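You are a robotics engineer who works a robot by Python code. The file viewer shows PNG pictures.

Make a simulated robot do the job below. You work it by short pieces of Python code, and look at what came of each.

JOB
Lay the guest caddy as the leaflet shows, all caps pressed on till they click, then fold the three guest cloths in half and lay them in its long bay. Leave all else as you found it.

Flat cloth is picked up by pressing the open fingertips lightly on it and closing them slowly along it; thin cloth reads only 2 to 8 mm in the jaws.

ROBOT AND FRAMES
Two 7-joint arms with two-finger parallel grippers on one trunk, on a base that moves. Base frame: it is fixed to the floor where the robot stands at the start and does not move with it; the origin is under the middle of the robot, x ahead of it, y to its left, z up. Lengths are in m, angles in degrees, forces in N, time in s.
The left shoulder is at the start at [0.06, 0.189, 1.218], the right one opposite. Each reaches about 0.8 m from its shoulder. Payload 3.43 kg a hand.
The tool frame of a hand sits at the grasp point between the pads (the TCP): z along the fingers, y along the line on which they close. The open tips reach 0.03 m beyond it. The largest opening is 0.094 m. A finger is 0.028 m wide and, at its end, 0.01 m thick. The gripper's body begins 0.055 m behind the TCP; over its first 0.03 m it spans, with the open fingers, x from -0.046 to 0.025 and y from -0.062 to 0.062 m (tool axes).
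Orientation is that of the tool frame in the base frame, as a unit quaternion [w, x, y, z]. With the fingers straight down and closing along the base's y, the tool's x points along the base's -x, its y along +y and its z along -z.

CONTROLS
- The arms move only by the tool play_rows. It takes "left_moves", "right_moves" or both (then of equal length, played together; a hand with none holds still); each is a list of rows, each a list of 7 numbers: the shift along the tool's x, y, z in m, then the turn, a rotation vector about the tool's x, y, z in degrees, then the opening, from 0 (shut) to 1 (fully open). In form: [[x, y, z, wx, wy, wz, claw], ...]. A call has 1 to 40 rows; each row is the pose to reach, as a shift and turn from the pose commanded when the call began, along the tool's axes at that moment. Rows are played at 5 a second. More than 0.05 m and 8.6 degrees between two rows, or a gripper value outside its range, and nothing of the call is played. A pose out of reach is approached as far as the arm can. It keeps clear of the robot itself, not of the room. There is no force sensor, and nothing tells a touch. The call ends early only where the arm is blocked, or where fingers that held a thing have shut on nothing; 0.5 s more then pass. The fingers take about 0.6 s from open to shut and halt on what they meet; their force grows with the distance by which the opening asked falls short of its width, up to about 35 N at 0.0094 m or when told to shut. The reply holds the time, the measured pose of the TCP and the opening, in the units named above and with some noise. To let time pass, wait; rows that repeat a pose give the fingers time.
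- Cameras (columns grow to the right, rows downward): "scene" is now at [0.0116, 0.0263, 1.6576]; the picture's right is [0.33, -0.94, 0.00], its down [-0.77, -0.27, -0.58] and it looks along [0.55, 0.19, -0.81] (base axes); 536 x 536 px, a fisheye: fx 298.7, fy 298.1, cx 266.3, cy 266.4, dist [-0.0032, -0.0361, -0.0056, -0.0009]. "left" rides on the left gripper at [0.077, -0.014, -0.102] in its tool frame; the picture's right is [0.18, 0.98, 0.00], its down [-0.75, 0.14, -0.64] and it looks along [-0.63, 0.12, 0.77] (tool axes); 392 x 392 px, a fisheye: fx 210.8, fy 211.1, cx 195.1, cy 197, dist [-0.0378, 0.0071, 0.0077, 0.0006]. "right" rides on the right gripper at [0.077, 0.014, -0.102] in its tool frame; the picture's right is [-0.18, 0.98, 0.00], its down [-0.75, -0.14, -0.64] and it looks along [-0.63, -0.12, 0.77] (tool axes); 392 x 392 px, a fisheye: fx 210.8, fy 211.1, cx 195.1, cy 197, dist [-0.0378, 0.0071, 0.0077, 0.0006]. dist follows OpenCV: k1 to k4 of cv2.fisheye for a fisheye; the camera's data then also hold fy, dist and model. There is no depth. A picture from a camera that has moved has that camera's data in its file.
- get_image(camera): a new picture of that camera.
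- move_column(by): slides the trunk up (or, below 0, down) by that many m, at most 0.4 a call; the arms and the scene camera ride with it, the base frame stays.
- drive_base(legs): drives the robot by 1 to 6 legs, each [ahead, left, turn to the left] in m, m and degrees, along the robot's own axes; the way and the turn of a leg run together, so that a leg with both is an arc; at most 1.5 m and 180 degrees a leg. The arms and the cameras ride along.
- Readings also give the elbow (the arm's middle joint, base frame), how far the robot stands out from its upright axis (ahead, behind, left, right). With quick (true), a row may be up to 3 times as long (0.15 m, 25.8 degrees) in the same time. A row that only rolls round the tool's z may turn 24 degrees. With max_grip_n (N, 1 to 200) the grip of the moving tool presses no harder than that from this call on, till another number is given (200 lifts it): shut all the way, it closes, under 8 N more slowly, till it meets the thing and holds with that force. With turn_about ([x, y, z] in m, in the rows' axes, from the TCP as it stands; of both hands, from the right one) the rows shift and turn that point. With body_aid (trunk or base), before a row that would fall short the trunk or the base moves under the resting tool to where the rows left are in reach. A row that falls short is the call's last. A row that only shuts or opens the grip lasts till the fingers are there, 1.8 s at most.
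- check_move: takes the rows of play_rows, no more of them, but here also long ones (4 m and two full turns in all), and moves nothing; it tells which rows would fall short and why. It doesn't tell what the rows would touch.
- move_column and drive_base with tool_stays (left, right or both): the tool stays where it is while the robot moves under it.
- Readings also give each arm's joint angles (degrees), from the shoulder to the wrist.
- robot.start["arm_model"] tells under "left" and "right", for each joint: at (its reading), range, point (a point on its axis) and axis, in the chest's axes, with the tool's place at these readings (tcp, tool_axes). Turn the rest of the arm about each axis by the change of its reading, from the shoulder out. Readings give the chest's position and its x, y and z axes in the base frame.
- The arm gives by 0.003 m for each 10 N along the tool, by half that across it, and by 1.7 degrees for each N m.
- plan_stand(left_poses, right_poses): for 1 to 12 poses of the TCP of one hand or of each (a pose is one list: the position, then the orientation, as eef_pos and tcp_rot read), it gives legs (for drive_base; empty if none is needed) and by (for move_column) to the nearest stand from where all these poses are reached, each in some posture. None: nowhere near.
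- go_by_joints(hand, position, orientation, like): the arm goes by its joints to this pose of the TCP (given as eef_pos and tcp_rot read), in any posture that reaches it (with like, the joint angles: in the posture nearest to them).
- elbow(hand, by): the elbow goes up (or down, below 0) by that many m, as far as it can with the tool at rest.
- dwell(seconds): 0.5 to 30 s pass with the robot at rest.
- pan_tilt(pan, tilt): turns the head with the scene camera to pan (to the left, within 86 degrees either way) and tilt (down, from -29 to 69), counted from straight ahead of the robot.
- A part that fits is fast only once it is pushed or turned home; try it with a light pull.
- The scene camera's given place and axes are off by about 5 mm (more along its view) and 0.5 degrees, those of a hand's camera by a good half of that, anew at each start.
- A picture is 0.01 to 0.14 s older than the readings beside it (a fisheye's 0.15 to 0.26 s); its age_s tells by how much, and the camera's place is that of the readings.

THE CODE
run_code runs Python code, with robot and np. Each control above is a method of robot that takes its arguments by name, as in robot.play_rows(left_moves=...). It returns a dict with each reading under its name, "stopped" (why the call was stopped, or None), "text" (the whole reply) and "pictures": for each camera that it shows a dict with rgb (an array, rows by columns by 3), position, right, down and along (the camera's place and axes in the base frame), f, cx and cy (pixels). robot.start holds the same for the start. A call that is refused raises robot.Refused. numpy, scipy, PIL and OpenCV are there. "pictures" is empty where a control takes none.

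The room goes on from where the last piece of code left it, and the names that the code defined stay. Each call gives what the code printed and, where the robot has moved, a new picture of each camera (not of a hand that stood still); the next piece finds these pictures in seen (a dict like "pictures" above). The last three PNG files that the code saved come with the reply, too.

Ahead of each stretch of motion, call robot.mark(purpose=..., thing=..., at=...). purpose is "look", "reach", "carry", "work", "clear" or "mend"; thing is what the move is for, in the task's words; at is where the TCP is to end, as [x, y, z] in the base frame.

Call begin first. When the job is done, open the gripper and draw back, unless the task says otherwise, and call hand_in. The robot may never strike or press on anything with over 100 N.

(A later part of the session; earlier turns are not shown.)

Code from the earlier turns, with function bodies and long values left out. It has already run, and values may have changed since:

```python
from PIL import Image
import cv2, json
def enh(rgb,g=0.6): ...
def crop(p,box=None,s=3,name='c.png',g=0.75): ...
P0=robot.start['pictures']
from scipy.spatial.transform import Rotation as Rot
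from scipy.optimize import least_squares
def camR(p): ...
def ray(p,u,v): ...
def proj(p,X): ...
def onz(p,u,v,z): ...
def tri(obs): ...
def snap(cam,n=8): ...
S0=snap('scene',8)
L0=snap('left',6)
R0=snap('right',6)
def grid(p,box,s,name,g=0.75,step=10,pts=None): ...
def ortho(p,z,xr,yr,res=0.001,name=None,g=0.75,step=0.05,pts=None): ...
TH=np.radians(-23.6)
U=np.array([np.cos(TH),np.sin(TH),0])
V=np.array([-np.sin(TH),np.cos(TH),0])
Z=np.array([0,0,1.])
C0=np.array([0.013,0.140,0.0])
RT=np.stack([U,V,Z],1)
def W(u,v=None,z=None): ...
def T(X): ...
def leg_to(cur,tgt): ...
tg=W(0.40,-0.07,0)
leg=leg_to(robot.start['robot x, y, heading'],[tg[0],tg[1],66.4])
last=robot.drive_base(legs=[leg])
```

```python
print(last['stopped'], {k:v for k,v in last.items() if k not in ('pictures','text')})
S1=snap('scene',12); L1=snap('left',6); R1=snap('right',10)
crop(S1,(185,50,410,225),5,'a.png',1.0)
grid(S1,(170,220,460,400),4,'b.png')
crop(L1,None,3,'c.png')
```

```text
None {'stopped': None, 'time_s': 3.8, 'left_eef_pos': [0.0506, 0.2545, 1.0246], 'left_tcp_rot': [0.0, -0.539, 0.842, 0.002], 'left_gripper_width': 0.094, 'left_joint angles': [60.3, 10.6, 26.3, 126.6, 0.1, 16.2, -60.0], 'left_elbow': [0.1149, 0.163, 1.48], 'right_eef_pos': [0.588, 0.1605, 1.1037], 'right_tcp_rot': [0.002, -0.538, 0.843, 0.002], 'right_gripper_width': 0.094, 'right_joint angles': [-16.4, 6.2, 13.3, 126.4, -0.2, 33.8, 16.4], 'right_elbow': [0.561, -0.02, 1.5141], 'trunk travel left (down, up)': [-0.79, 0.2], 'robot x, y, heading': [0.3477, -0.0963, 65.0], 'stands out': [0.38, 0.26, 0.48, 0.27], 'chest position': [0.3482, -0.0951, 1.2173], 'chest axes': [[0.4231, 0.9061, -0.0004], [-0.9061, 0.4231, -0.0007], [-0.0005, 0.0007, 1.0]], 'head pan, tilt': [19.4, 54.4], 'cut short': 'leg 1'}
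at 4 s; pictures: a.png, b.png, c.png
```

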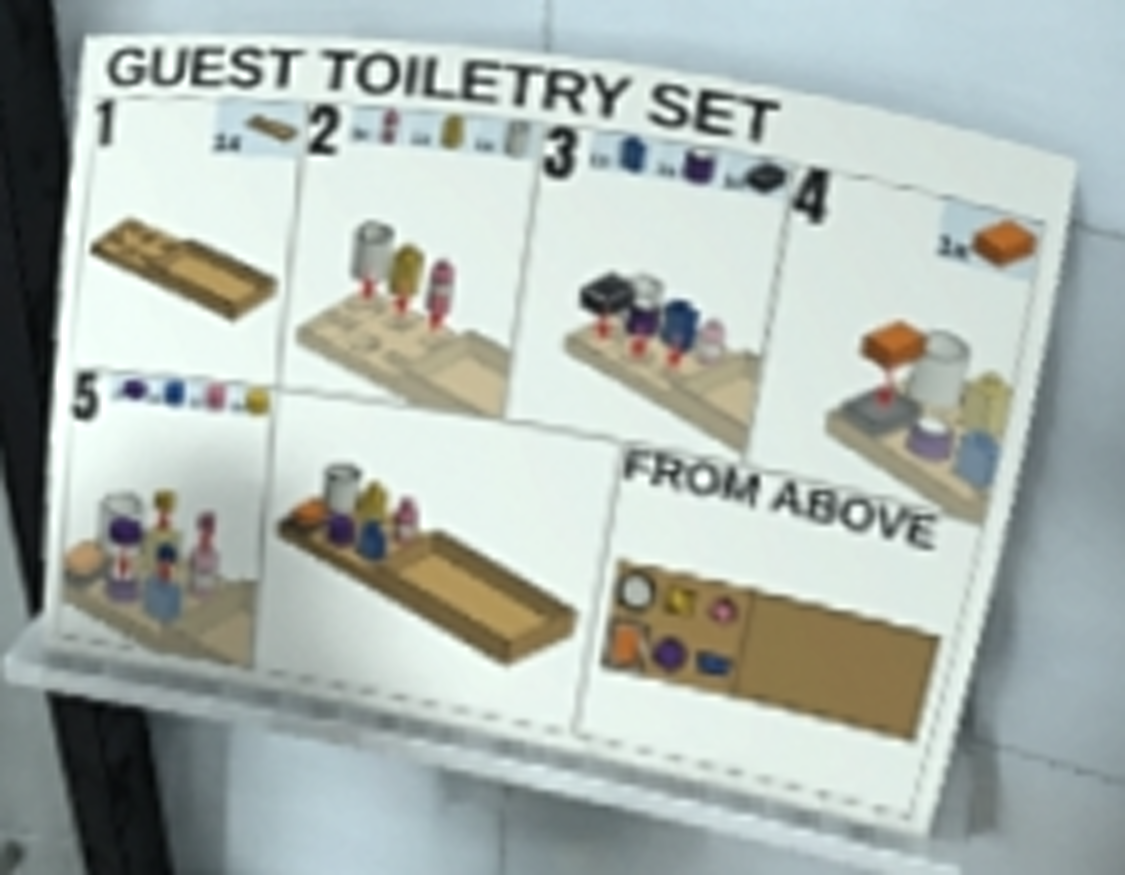

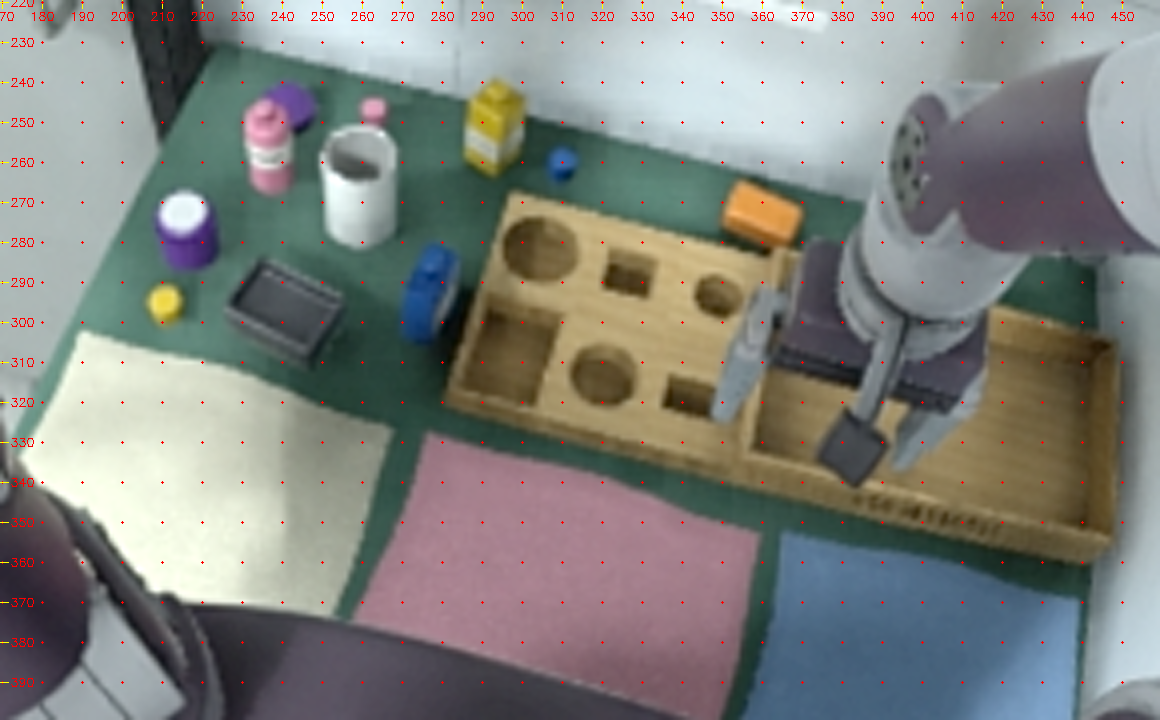

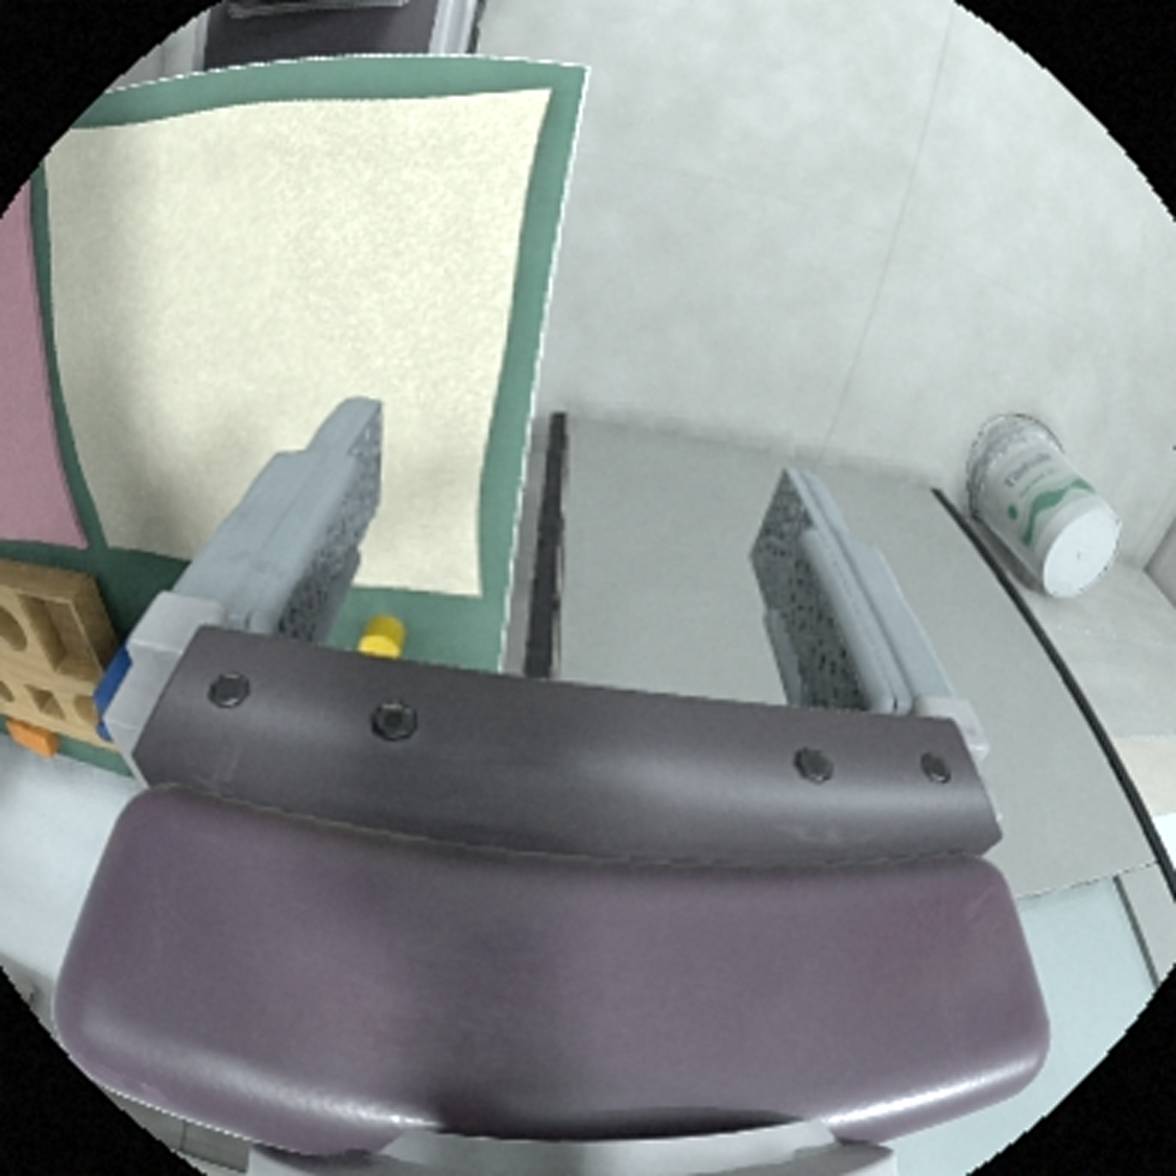

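```python
def tortho(p,z,ur,vr,res=0.001,name=None,g=0.75,step=0.05,pts=None,lines=None,raw=False):
    us=np.arange(ur[0],ur[1],res); vs=np.arange(vr[1],vr[0],-res)
    Vv,Uu=np.meshgrid(vs,us,indexing='ij')
    uv=proj(p,W(np.stack([Uu,Vv,np.full_like(Uu,z)],-1))).astype(np.float32)
    a=cv2.remap(p['rgb'].astype(np.float32),uv[...,0],uv[...,1],cv2.INTER_CUBIC)
    if raw: return a
    a=enh(np.clip(a,0,255),g).copy()
    for v in np.arange(np.ceil(vr[0]/step)*step,vr[1],step):
        r=int(round((vr[1]-v)/res)); cv2.putText(a,'%.3f'%v,(0,r+4),0,0.4,(255,0,0),1)
        for u in np.arange(np.ceil(ur[0]/step)*step,ur[1],step):
            cv2.circle(a,(int(round((u-ur[0])/res)),r),1,(255,0,0),-1)
    for u in np.arange(np.ceil(ur[0]/step)*step,ur[1],step):
        cv2.putText(a,'%.3f'%u,(int(round((u-ur[0])/res))-16,12),0,0.4,(255,0,0),1)
    if pts is not None:
        for q in pts: cv2.circle(a,(int(round((q[0]-ur[0])/res)),int(round((vr[1]-q[1])/res))),1,(0,255,0),-1)
    if name: Image.fromarray(a).save(name)
    return a
tortho(S1,0.86,(-0.05,0.9),(-0.02,0.66),0.0008,'a.png');
tortho(S0,0.86,(-0.05,0.9),(-0.02,0.66),0.0008,'b.png');
tortho(R1,0.86,(-0.05,0.9),(-0.02,0.66),0.0008,'c.png');
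```

```text
at 4 s; pictures: a.png, b.png, c.png
```

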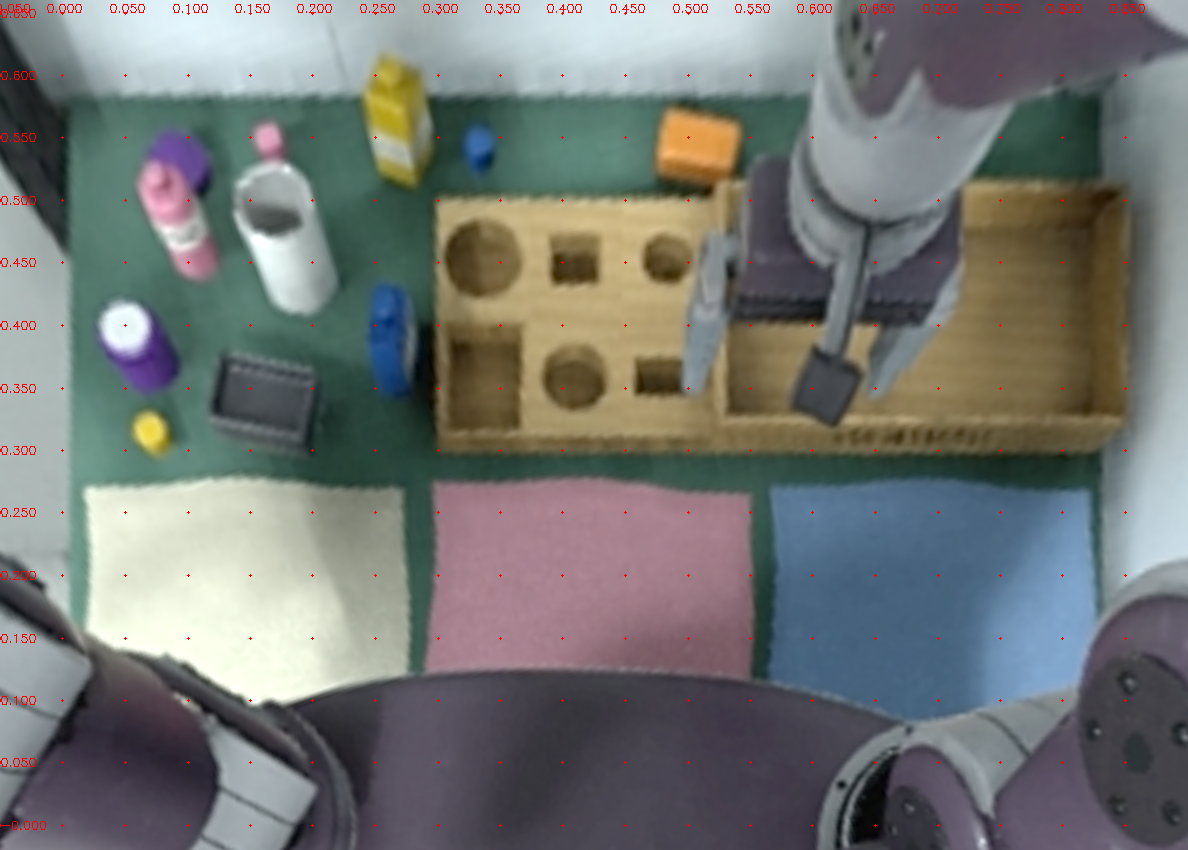

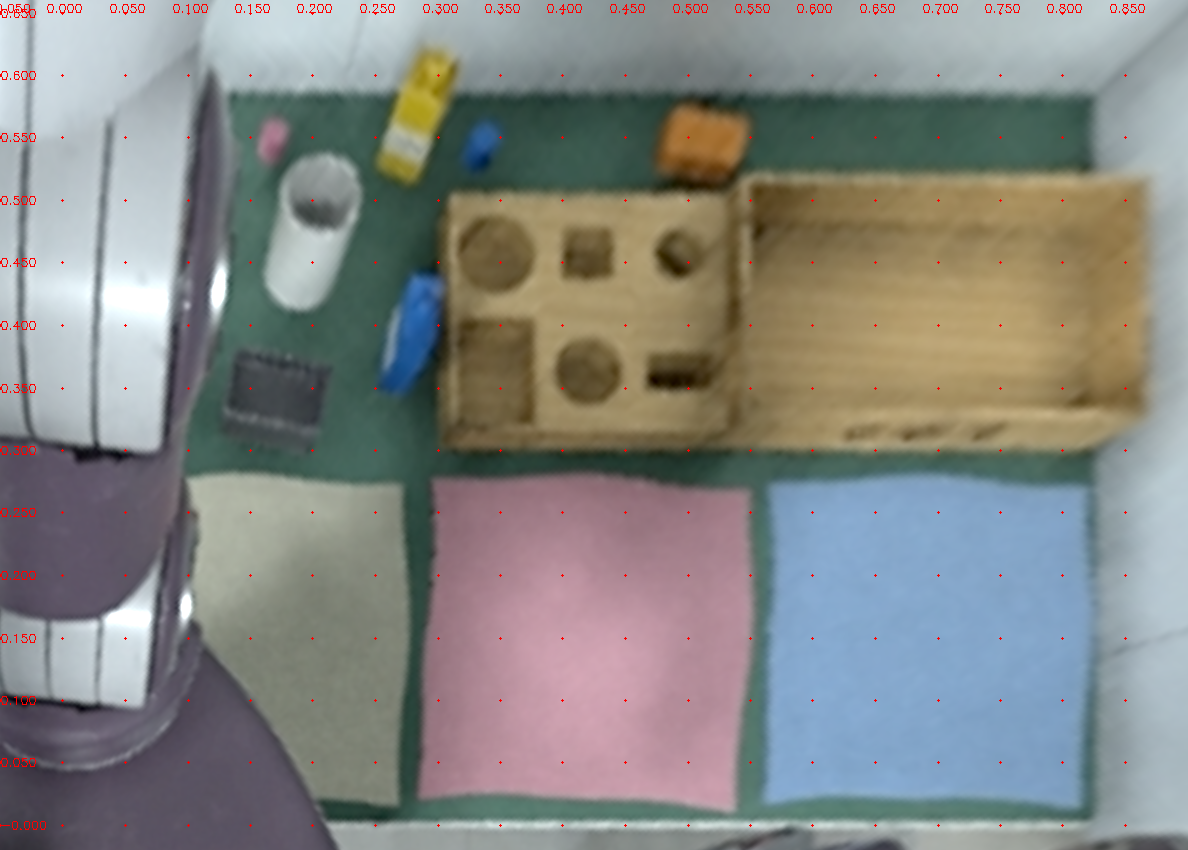

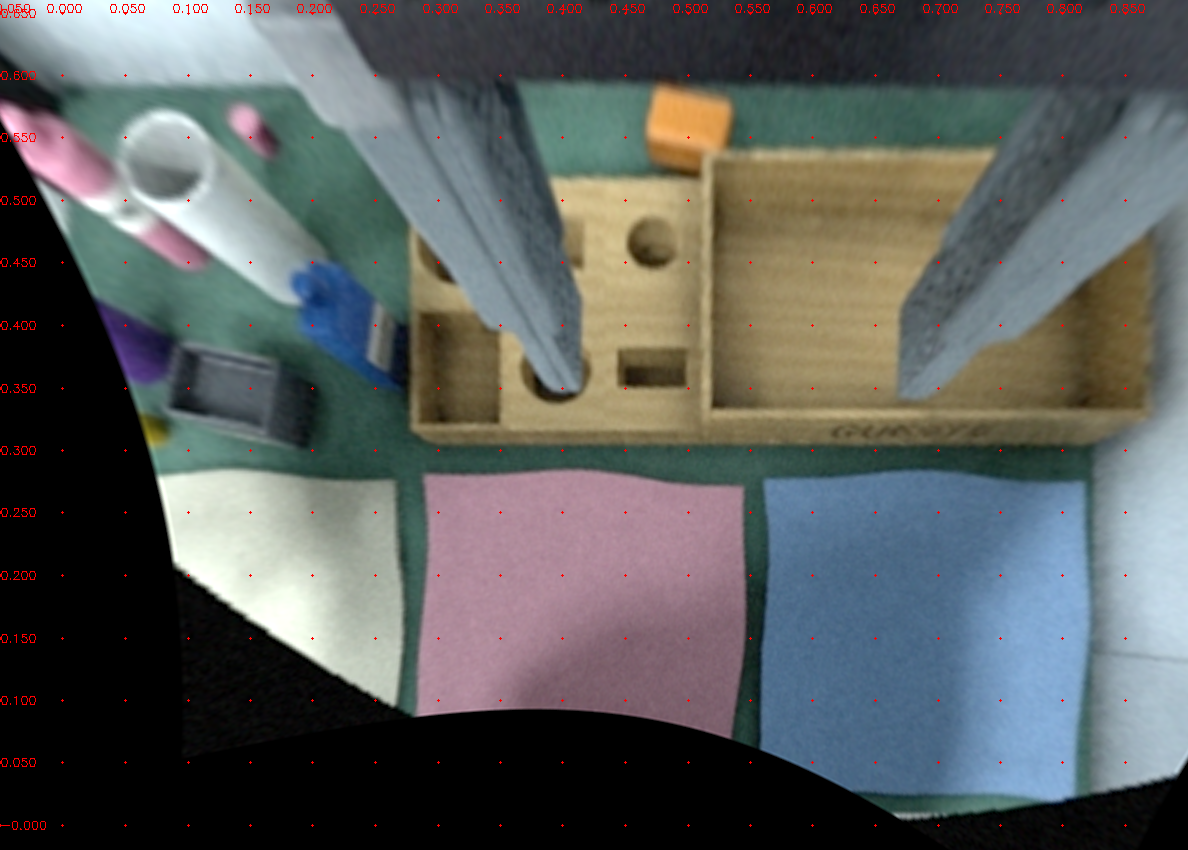

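```python
grid(S0,(170,45,250,185),6,'a.png',1.0)
grid(S1,(340,70,420,235),6,'b.png',1.0)
print(T(S0['position']),T(S1['position']),T(R1['position']),T(L0['position']))
for a,b in [((184.8,55.3),(400.2,81.2)),((223.5,161.3),(370.5,216.5)),((232,161),(377,224)),((22,136),(201.8,56.7))]:
    X,e=tri([(S0,*a),(S1,*b)]); print(T(X),e)
crop(S1,(340,220,480,360),7,'c.png')
```

```text
[ 0.0442 -0.1048  1.6576] [ 0.3766 -0.0698  1.6576] [0.5016 0.1711 1.2062] [-0.0122  0.281   1.1254]
[0.4541 0.5468 1.4978] [array([-0.1, -0.5]), array([-0.1,  0.6])]
[0.4571 0.4379 1.2057] [array([-0.5, -0.7]), array([-0.2,  1.1])]
[0.4742 0.4224 1.2038] [array([-0.4, -0.5]), array([-0.1,  0.8])]
[0.03   0.5372 1.5005] [array([0. , 0.1]), array([ 0. , -0.1])]
at 4 s; pictures: a.png, b.png, c.png
```

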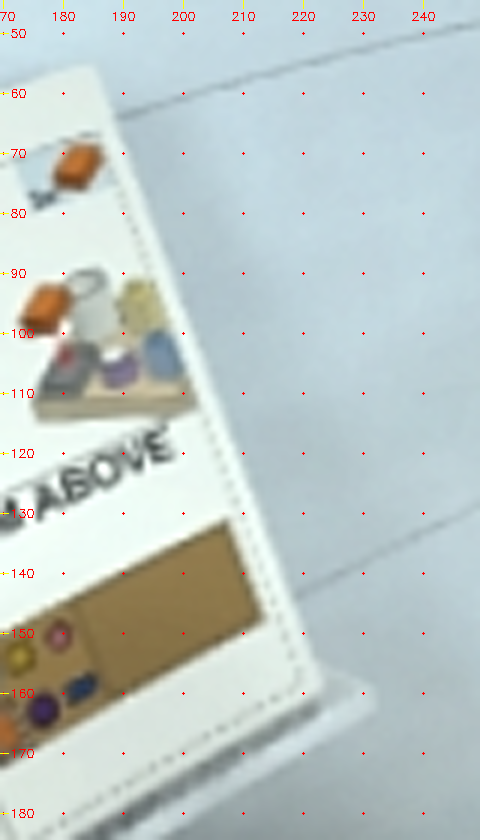

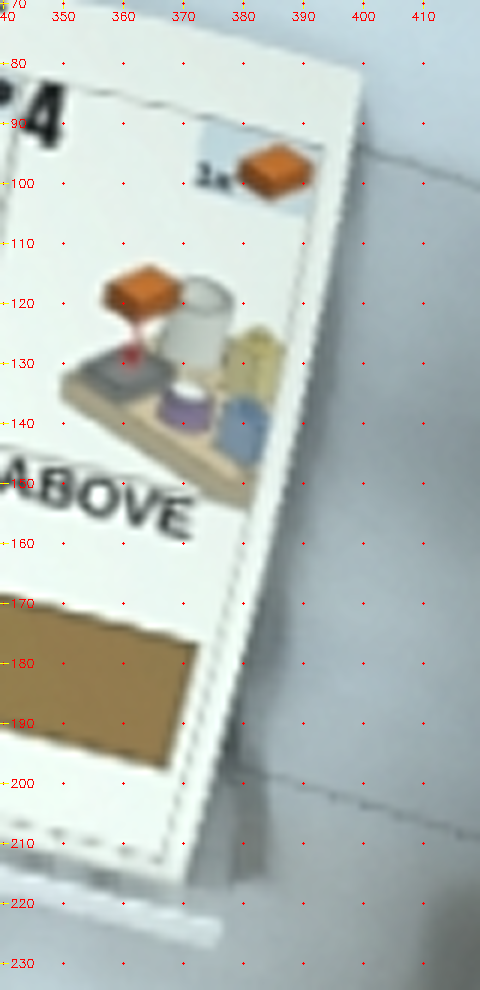

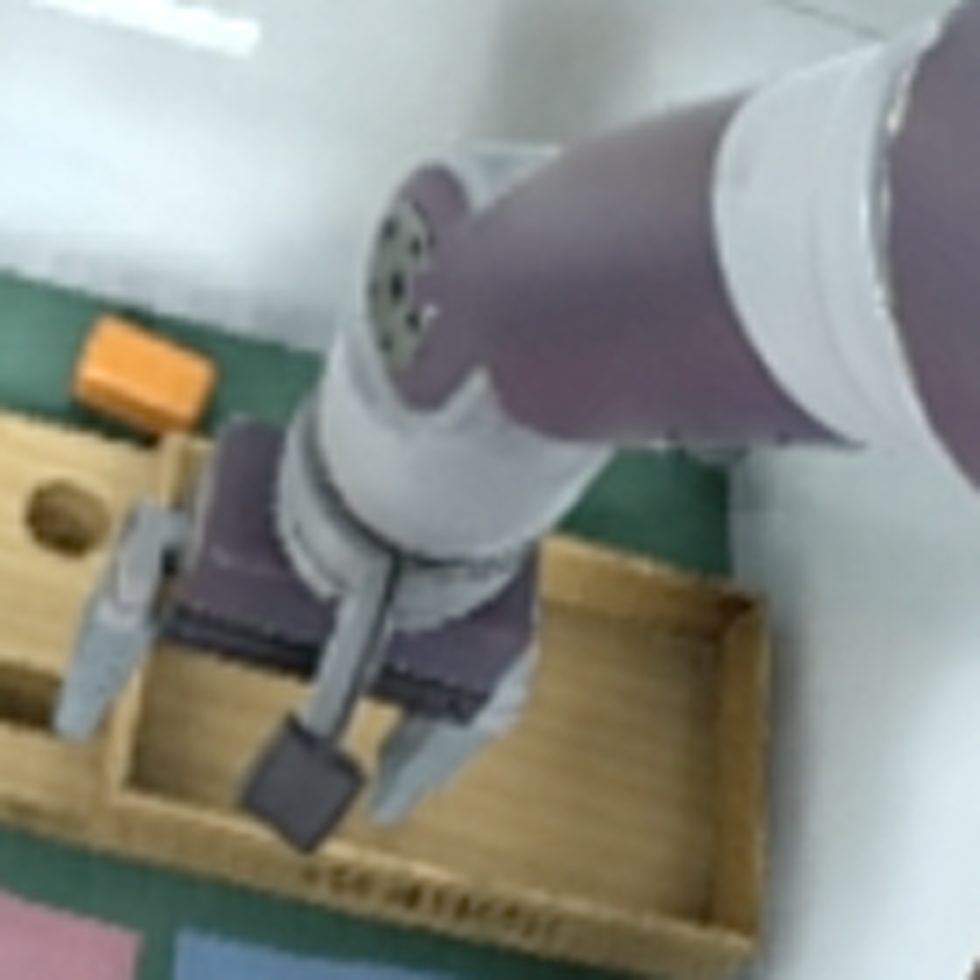

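```python
AM=robot.start['arm_model']
def fk(hand,q,chest):
    m=AM[hand]; R=np.eye(3); t=np.zeros(3); pts=[];axs=[]
    for i in range(7):
        p=np.array(m['point'][i]); a=np.array(m['axis'][i]); a=a/np.linalg.norm(a)
        pts.append(R@p+t); axs.append(R@a)
        Ri=Rot.from_rotvec(a*np.radians(q[i]-m['at'][i])).as_matrix()
        t=t+R@(p-Ri@p); R=R@Ri
    tcp=R@np.array(m['tcp'])+t; Rt=R@np.array(m['tool_axes']).T
    cp,cR=chest
    return np.array(pts)@cR.T+cp, np.array(axs)@cR.T, cR@tcp+cp, cR@Rt
def chest_of(r):
    A=np.array(r['chest axes']).T; u,s,vt=np.linalg.svd(A)
    return np.array(r['chest position']),u@vt
def q2R(q): return Rot.from_quat([q[1],q[2],q[3],q[0]]).as_matrix()
def R2q(R):
    x,y,z,w=Rot.from_matrix(R).as_quat(); return [float(w),float(x),float(y),float(z)]
ch=chest_of(last)
pts,axs,tcp,Rt=fk('right',last['right_joint angles'],ch)
print(tcp,last['right_eef_pos'],Rt,q2R(last['right_tcp_rot']))
def overlay(p,box,s,name,polys,g=0.75):
    x0,y0,x1,y1=box
    a=enh(p['rgb'][y0:y1,x0:x1],g)
    a=cv2.resize(a,None,fx=s,fy=s,interpolation=cv2.INTER_CUBIC).copy()
    for P,col in polys:
        P=np.asarray(P)
        if len(P)>1: P=np.concatenate([np.linspace(P[i],P[i+1],6) for i in range(len(P)-1)])
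        uv=(proj(p,P)-[x0,y0]+0.5)*s-0.5
        if len(P)==1: cv2.circle(a,tuple(int(round(x)) for x in uv[0]),2,col,-1)
        else: cv2.polylines(a,[np.round(uv*16).astype(np.int32)],False,col,1,cv2.LINE_AA,4)
    if name: Image.fromarray(a).save(name)
    return a
def circ(c,r,n=(0,0,1),N=40):
    n=np.array(n,float); n/=np.linalg.norm(n); a=np.cross(n,[0.3,0.5,0.1]); a/=np.linalg.norm(a); b=np.cross(n,a)
    t=np.linspace(0,2*np.pi,N+1)[:,None]; return np.array(c)+r*(np.cos(t)*a+np.sin(t)*b)
def boxl(lo,hi):
    x0,y0,z0=lo;x1,y1,z1=hi
    return np.array([[x0,y0,z0],[x1,y0,z0],[x1,y1,z0],[x0,y1,z0],[x0,y0,z0],[x0,y0,z1],[x1,y0,z1],[x1,y0,z0],[x1,y0,z1],[x1,y1,z1],[x1,y1,z0],[x1,y1,z1],[x0,y1,z1],[x0,y1,z0],[x0,y1,z1],[x0,y0,z1]])
tl=lambda P:np.array(P)@Rt.T+tcp
pl=[(tl(boxl((-.046,-.062,-.085),(.025,.062,-.055))),(255,0,0)),(tl(circ((0,0,-.135),.04)),(0,255,0)),(tl(circ((0,0,-.105),.04)),(0,255,0)),
 (circ(pts[5]+axs[5]*0.04,0.04,axs[5]),(255,255,0)),(circ(pts[5]-axs[5]*0.04,0.04,axs[5]),(255,255,0)),(circ(pts[4],0.045,axs[4]),(0,255,255)),(circ((pts[4]+pts[5])/2,0.04,axs[4]),(0,255,255)),
 (tl([[0.077,0.014,-0.102]]),(255,0,255)),(tl(circ((0.077,0.014,-0.102),0.022,Rt.T@(S1['position']-tl([0.077,0.014,-0.102])))),(255,0,255)),(tl(boxl((-.014,.047,-.055),(.014,.057,.03))),(255,128,0)),(tl(boxl((-.014,-.057,-.055),(.014,-.047,.03))),(255,128,0))]
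overlay(S1,(335,205,536,360),6,'a.png',pl);
grid(L1,(0,100,392,300),3,'b.png')
```

```text
[0.5884 0.1593 1.1041] [0.588, 0.1605, 1.1037] [[-0.4203 -0.9074  0.0026]
 [-0.9074  0.4204  0.0053]
 [-0.0059 -0.0002 -1.    ]] [[-0.4212 -0.907   0.0012]
 [-0.907   0.4212  0.0055]
 [-0.0055  0.0012 -1.    ]]
at 4 s; pictures: a.png, b.png
```

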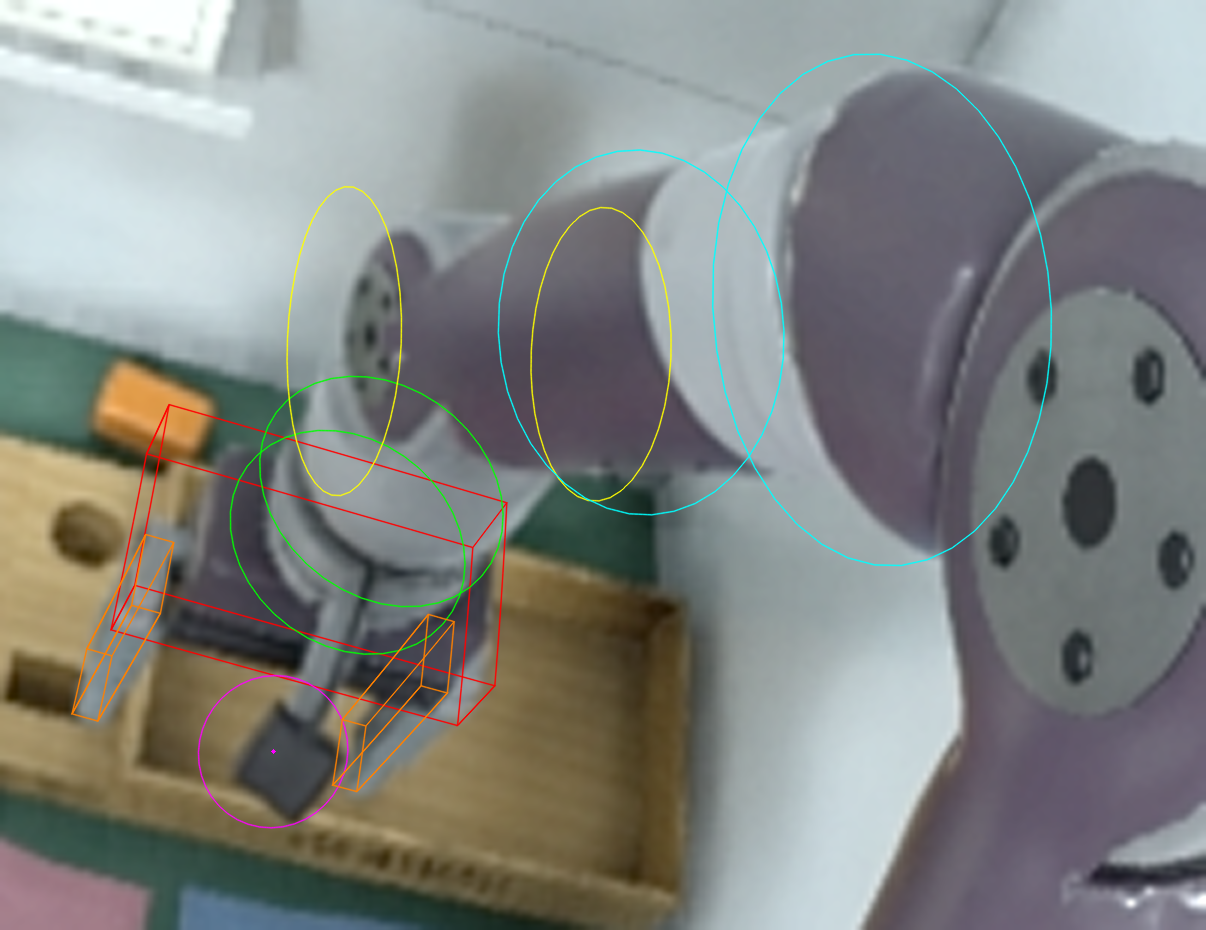

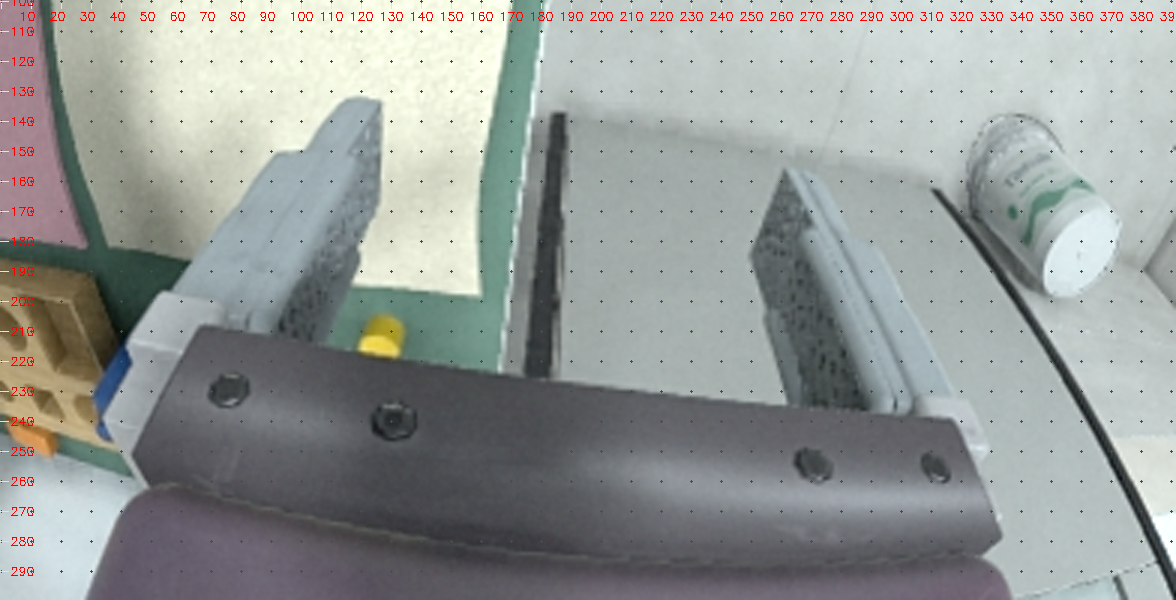

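```python
def toolcam(hand):
    p0=P0[hand]; 
    return None
def fingers(w,zt=0.03):
    out=[]
    for s in(-1,1):
        out.append(np.array([[.014,s*w/2,-.055],[.014,s*w/2,zt],[-.014,s*w/2,zt],[-.014,s*w/2,-.055]]))
    return out
for hand,p,nm in(('left',L1,'a.png'),('right',R1,'b.png')):
    Rt=q2R(last[hand+'_tcp_rot']); tcp=np.array(last[hand+'_eef_pos'])
    print(hand,Rt.T@(p['position']-tcp)); print(Rt.T@camR(p))
    pl=[(f@Rt.T+tcp,(255,0,0)) for f in fingers(0.094)]+[([tcp],(0,255,0)),([tcp+Rt[:,2]*.03],(0,255,0))]
    a=overlay(p,(70,120,330,250),5,nm,pl)
    for f in fingers(0.094): print(proj(p,f[1:3]@Rt.T+tcp))
```

```text
left [ 0.0778 -0.0154 -0.101 ]
[[ 0.1863 -0.7534 -0.6306]
 [ 0.9825  0.1424  0.1201]
 [-0.0007 -0.6419  0.7667]]
[[132.8752 138.308 ]
 [131.8211 171.4487]]
[[261.7912 160.1682]
 [249.698  189.4493]]
right [ 0.0776  0.0154 -0.1029]
[[-0.1828 -0.7545 -0.6303]
 [ 0.9831 -0.139  -0.1188]
 [ 0.002  -0.6414  0.7672]]
[[128.8232 158.665 ]
 [140.6266 187.8509]]
[[256.5249 137.4094]
 [257.5633 170.3343]]
at 4 s; pictures: a.png, b.png
```

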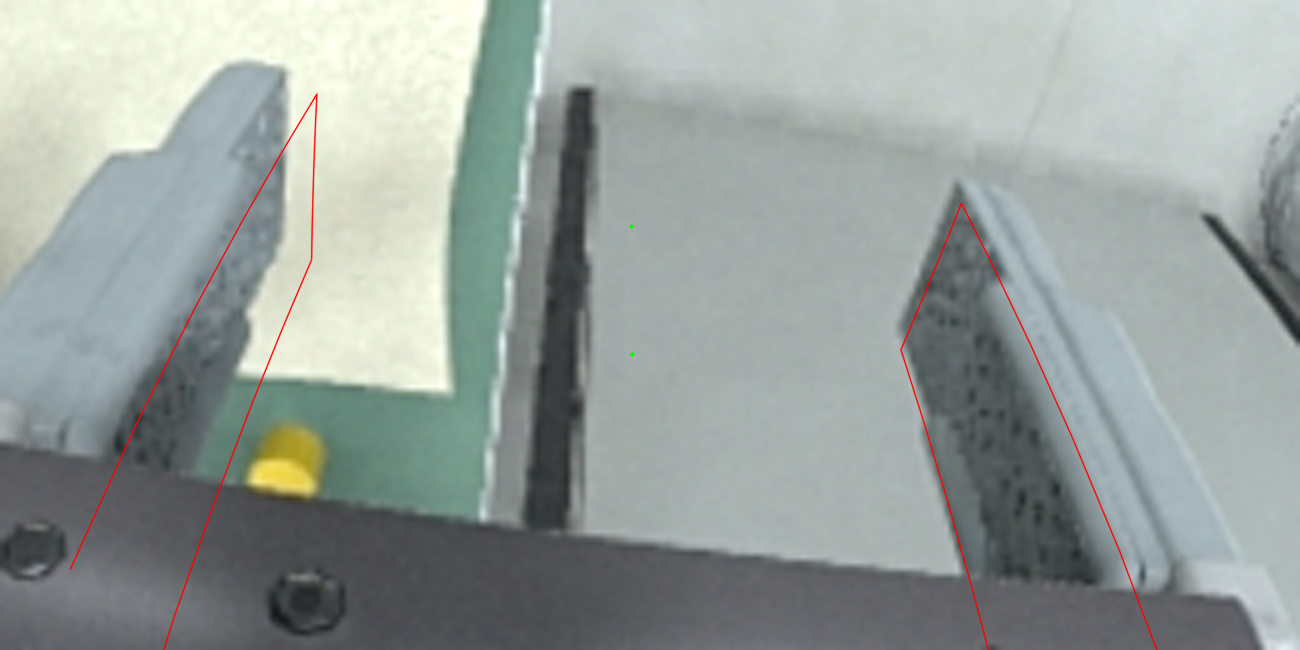

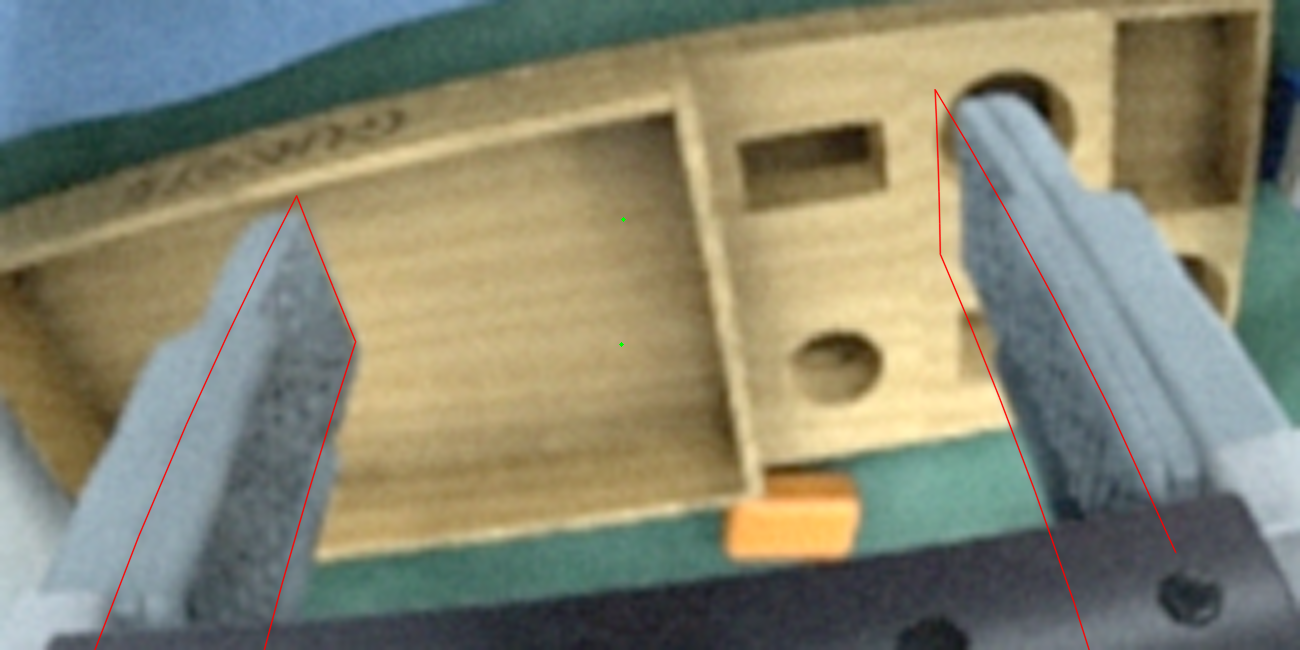

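```python
ps=[robot.get_image(camera='left')['pictures']['left'] for i in range(6)]
print(np.array([p['position'] for p in ps])); print(np.array([p['along'] for p in ps]))
print(last['pictures']['left']['position'] if last['pictures'] else None, seen['left']['position'])
grid(L1,(105,120,145,180),16,'a.png',step=5)
grid(L1,(240,140,280,200),16,'b.png',step=5)
a=np.concatenate([np.array(Image.open('a.png')),np.array(Image.open('b.png'))],1); Image.fromarray(a).save('a.png')
grid(R1,(115,145,155,205),16,'b.png',step=5)
grid(R1,(245,125,285,185),16,'c.png',step=5)
a=np.concatenate([np.array(Image.open('b.png')),np.array(Image.open('c.png'))],1); Image.fromarray(a).save('b.png')
crop(S1,(200,230,320,320),9,'c.png')
```

```text
[[0.0322 0.1771 1.1254]
 [0.0322 0.1771 1.1254]
 [0.0322 0.1771 1.1254]
 [0.0322 0.1771 1.1254]
 [0.0322 0.1771 1.1254]
 [0.0322 0.1771 1.1254]]
[[ 0.1533  0.6256 -0.765 ]
 [ 0.1533  0.6256 -0.765 ]
 [ 0.1533  0.6256 -0.765 ]
 [ 0.1533  0.6256 -0.765 ]
 [ 0.1533  0.6256 -0.765 ]
 [ 0.1533  0.6256 -0.765 ]]
None [0.0322 0.1771 1.1254]
at 4 s; pictures: a.png, b.png, c.png
```

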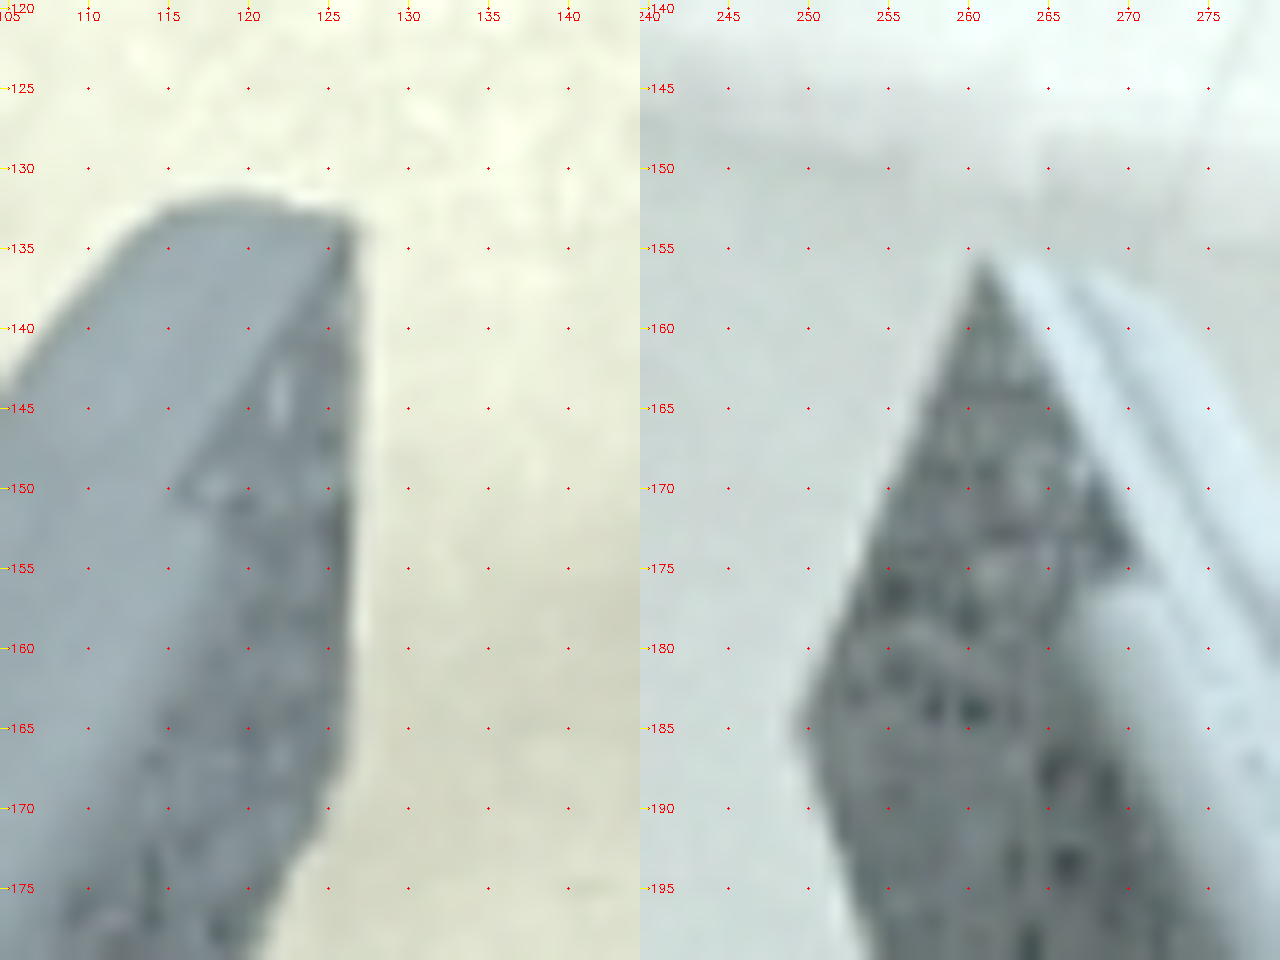

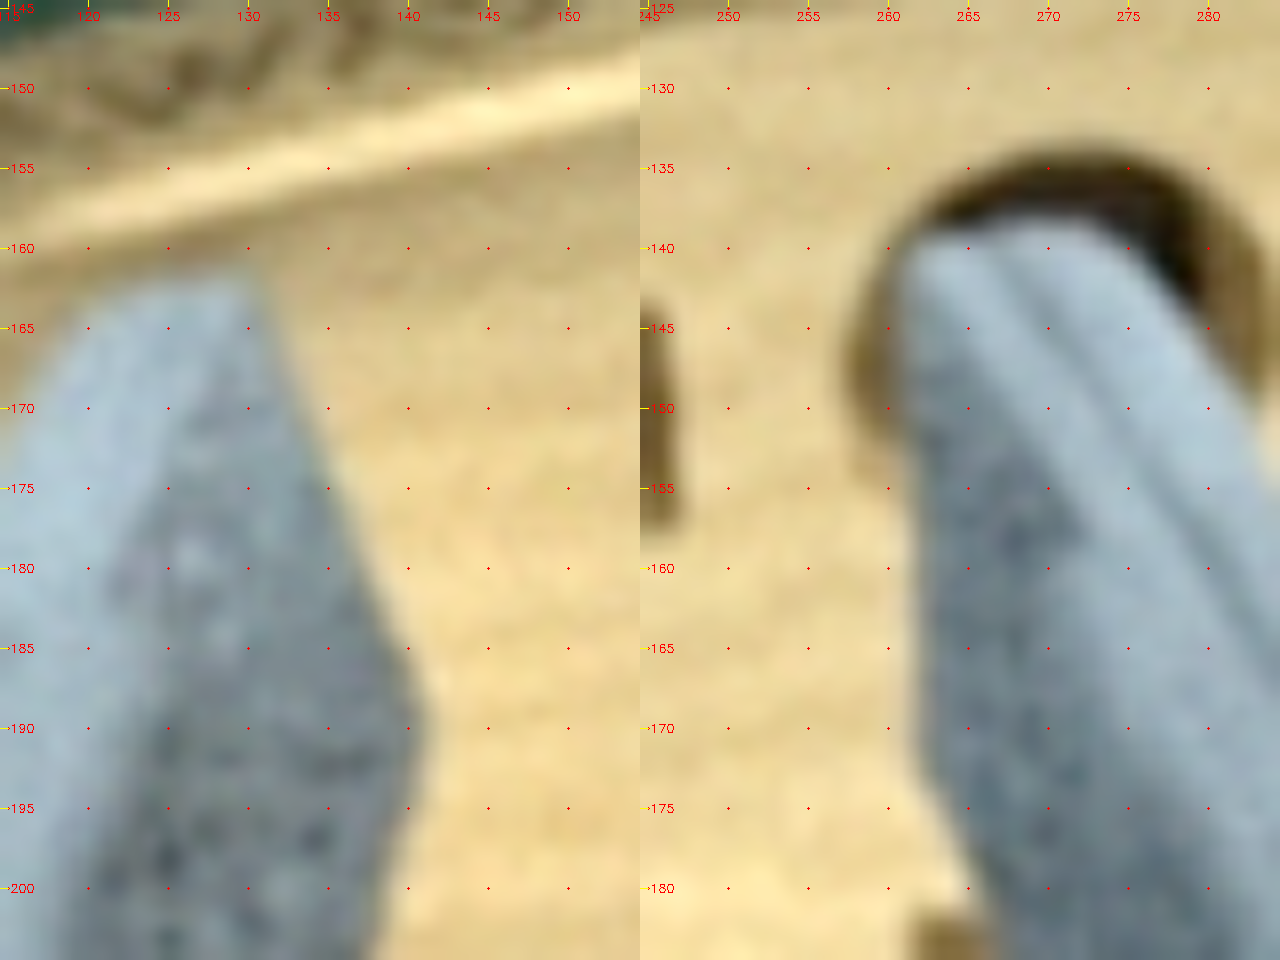

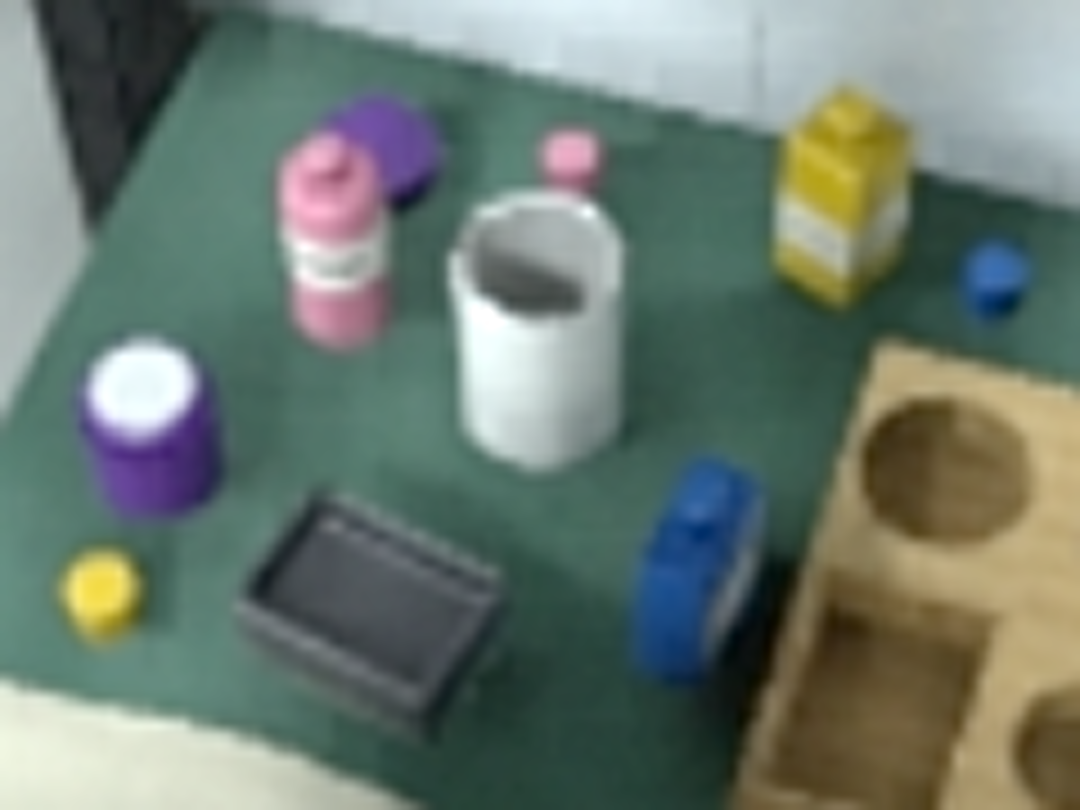

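```python
def orth(M):
    u,s,vt=np.linalg.svd(M); return u@vt
def nominal(hand):
    s=1 if hand=='left' else -1
    a=np.radians(10.62)*s; b=np.radians(39.95)
    ex=np.array([np.cos(a),-np.sin(a),0]); ri=np.array([np.sin(a),np.cos(a),0])
    al=-np.sin(b)*ex+np.cos(b)*Z; dn=np.cross(al,ri)
    return np.array([0.077,-0.0144*s,-0.102]),np.stack([ri,dn,al],1)
NOM={h:nominal(h) for h in('left','right')}
def toolpose(p,hand):
    t,Rm=NOM[hand]; Rt=camR(p)@Rm.T
    return p['position']-Rt@t,Rt
for hand,p,r in(('left',L0,robot.start),('left',L1,last),('right',R0,robot.start),('right',R1,last)):
    tp,Rt=toolpose(p,hand); print(hand,Rt.T@(tp-r[hand+'_eef_pos']),Rot.from_matrix(Rt.T@q2R(r[hand+'_tcp_rot'])).as_rotvec(degrees=True))
CAL={'left':np.zeros(6),'right':np.zeros(6)}
def mount(hand,c=None):
    c=CAL[hand] if c is None else c
    t,Rm=NOM[hand]; return t+c[:3],Rot.from_rotvec(c[3:]).as_matrix()@Rm
def camtool(hand,c=None):
    t,Rm=mount(hand,c); q=dict(P0[hand]); q['position']=t; q['right'],q['down'],q['along']=Rm.T; return q
def fix(p,hand,c=None):
    tp,Rt=toolpose(p,hand); t,Rm=mount(hand,c); q=dict(p); q['position']=tp+Rt@t; q['right'],q['down'],q['along']=(Rt@Rm).T; q['tp']=tp;q['Rt']=Rt; return q
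FO={'left':[(127,133),(126,167.5),(261,155.3),(249.2,185)],'right':[(130.3,161),(141.7,189.5),(260.7,139),(261.7,172.5)]}
def res(x):
    out=[]
    for i,h in enumerate(('left','right')):
        c=x[6*i:6*i+6]; g,zt,hw=x[12:]
        P=np.array([[hw,-g,zt],[-hw,-g,zt],[hw,g,zt],[-hw,g,zt]])
        out+=list(((proj(camtool(h,c),P)-FO[h])/0.5).ravel())+list(c[:3]/0.002)+list(c[3:]/np.radians(0.25))
    out+=[(x[12]-0.047)/0.002,(x[13]-0.03)/0.0007,(x[14]-0.014)/0.0005]
    return np.array(out)
s=least_squares(res,np.r_[np.zeros(12),0.047,0.03,0.014],x_scale=0.001); print(s.x,np.round(s.fun,1))
CAL['left']=s.x[:6];CAL['right']=s.x[6:12]
```

```text
left [ 0.     -0.0007  0.001 ] [-0.1232 -0.0742  0.0482]
left [ 0.0008 -0.0007  0.001 ] [ 0.0387 -0.0202  0.1146]
right [ 0.0013 -0.0002 -0.0009] [-0.0417 -0.0499  0.0943]
right [ 0.0008  0.0009 -0.0008] [-0.1052 -0.0724  0.0852]
[-0.0025  0.0022  0.0009 -0.003  -0.001   0.0011  0.0023 -0.0007 -0.0005  0.0018  0.0016 -0.0003  0.0483  0.03    0.0141] [-0.2  0.4  0.7 -0.8  0.1 -0.2 -0.4  0.8 -1.2  1.1  0.4 -0.7 -0.2  0.3 -0.6 -0.5  0.3  0.8  0.4  0.5 -0.3 -0.9  1.2 -0.4 -0.3  0.4  0.4 -0.1  0.6 -0.1  0.2]
at 4 s; pictures: none, as the robot has not moved
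```

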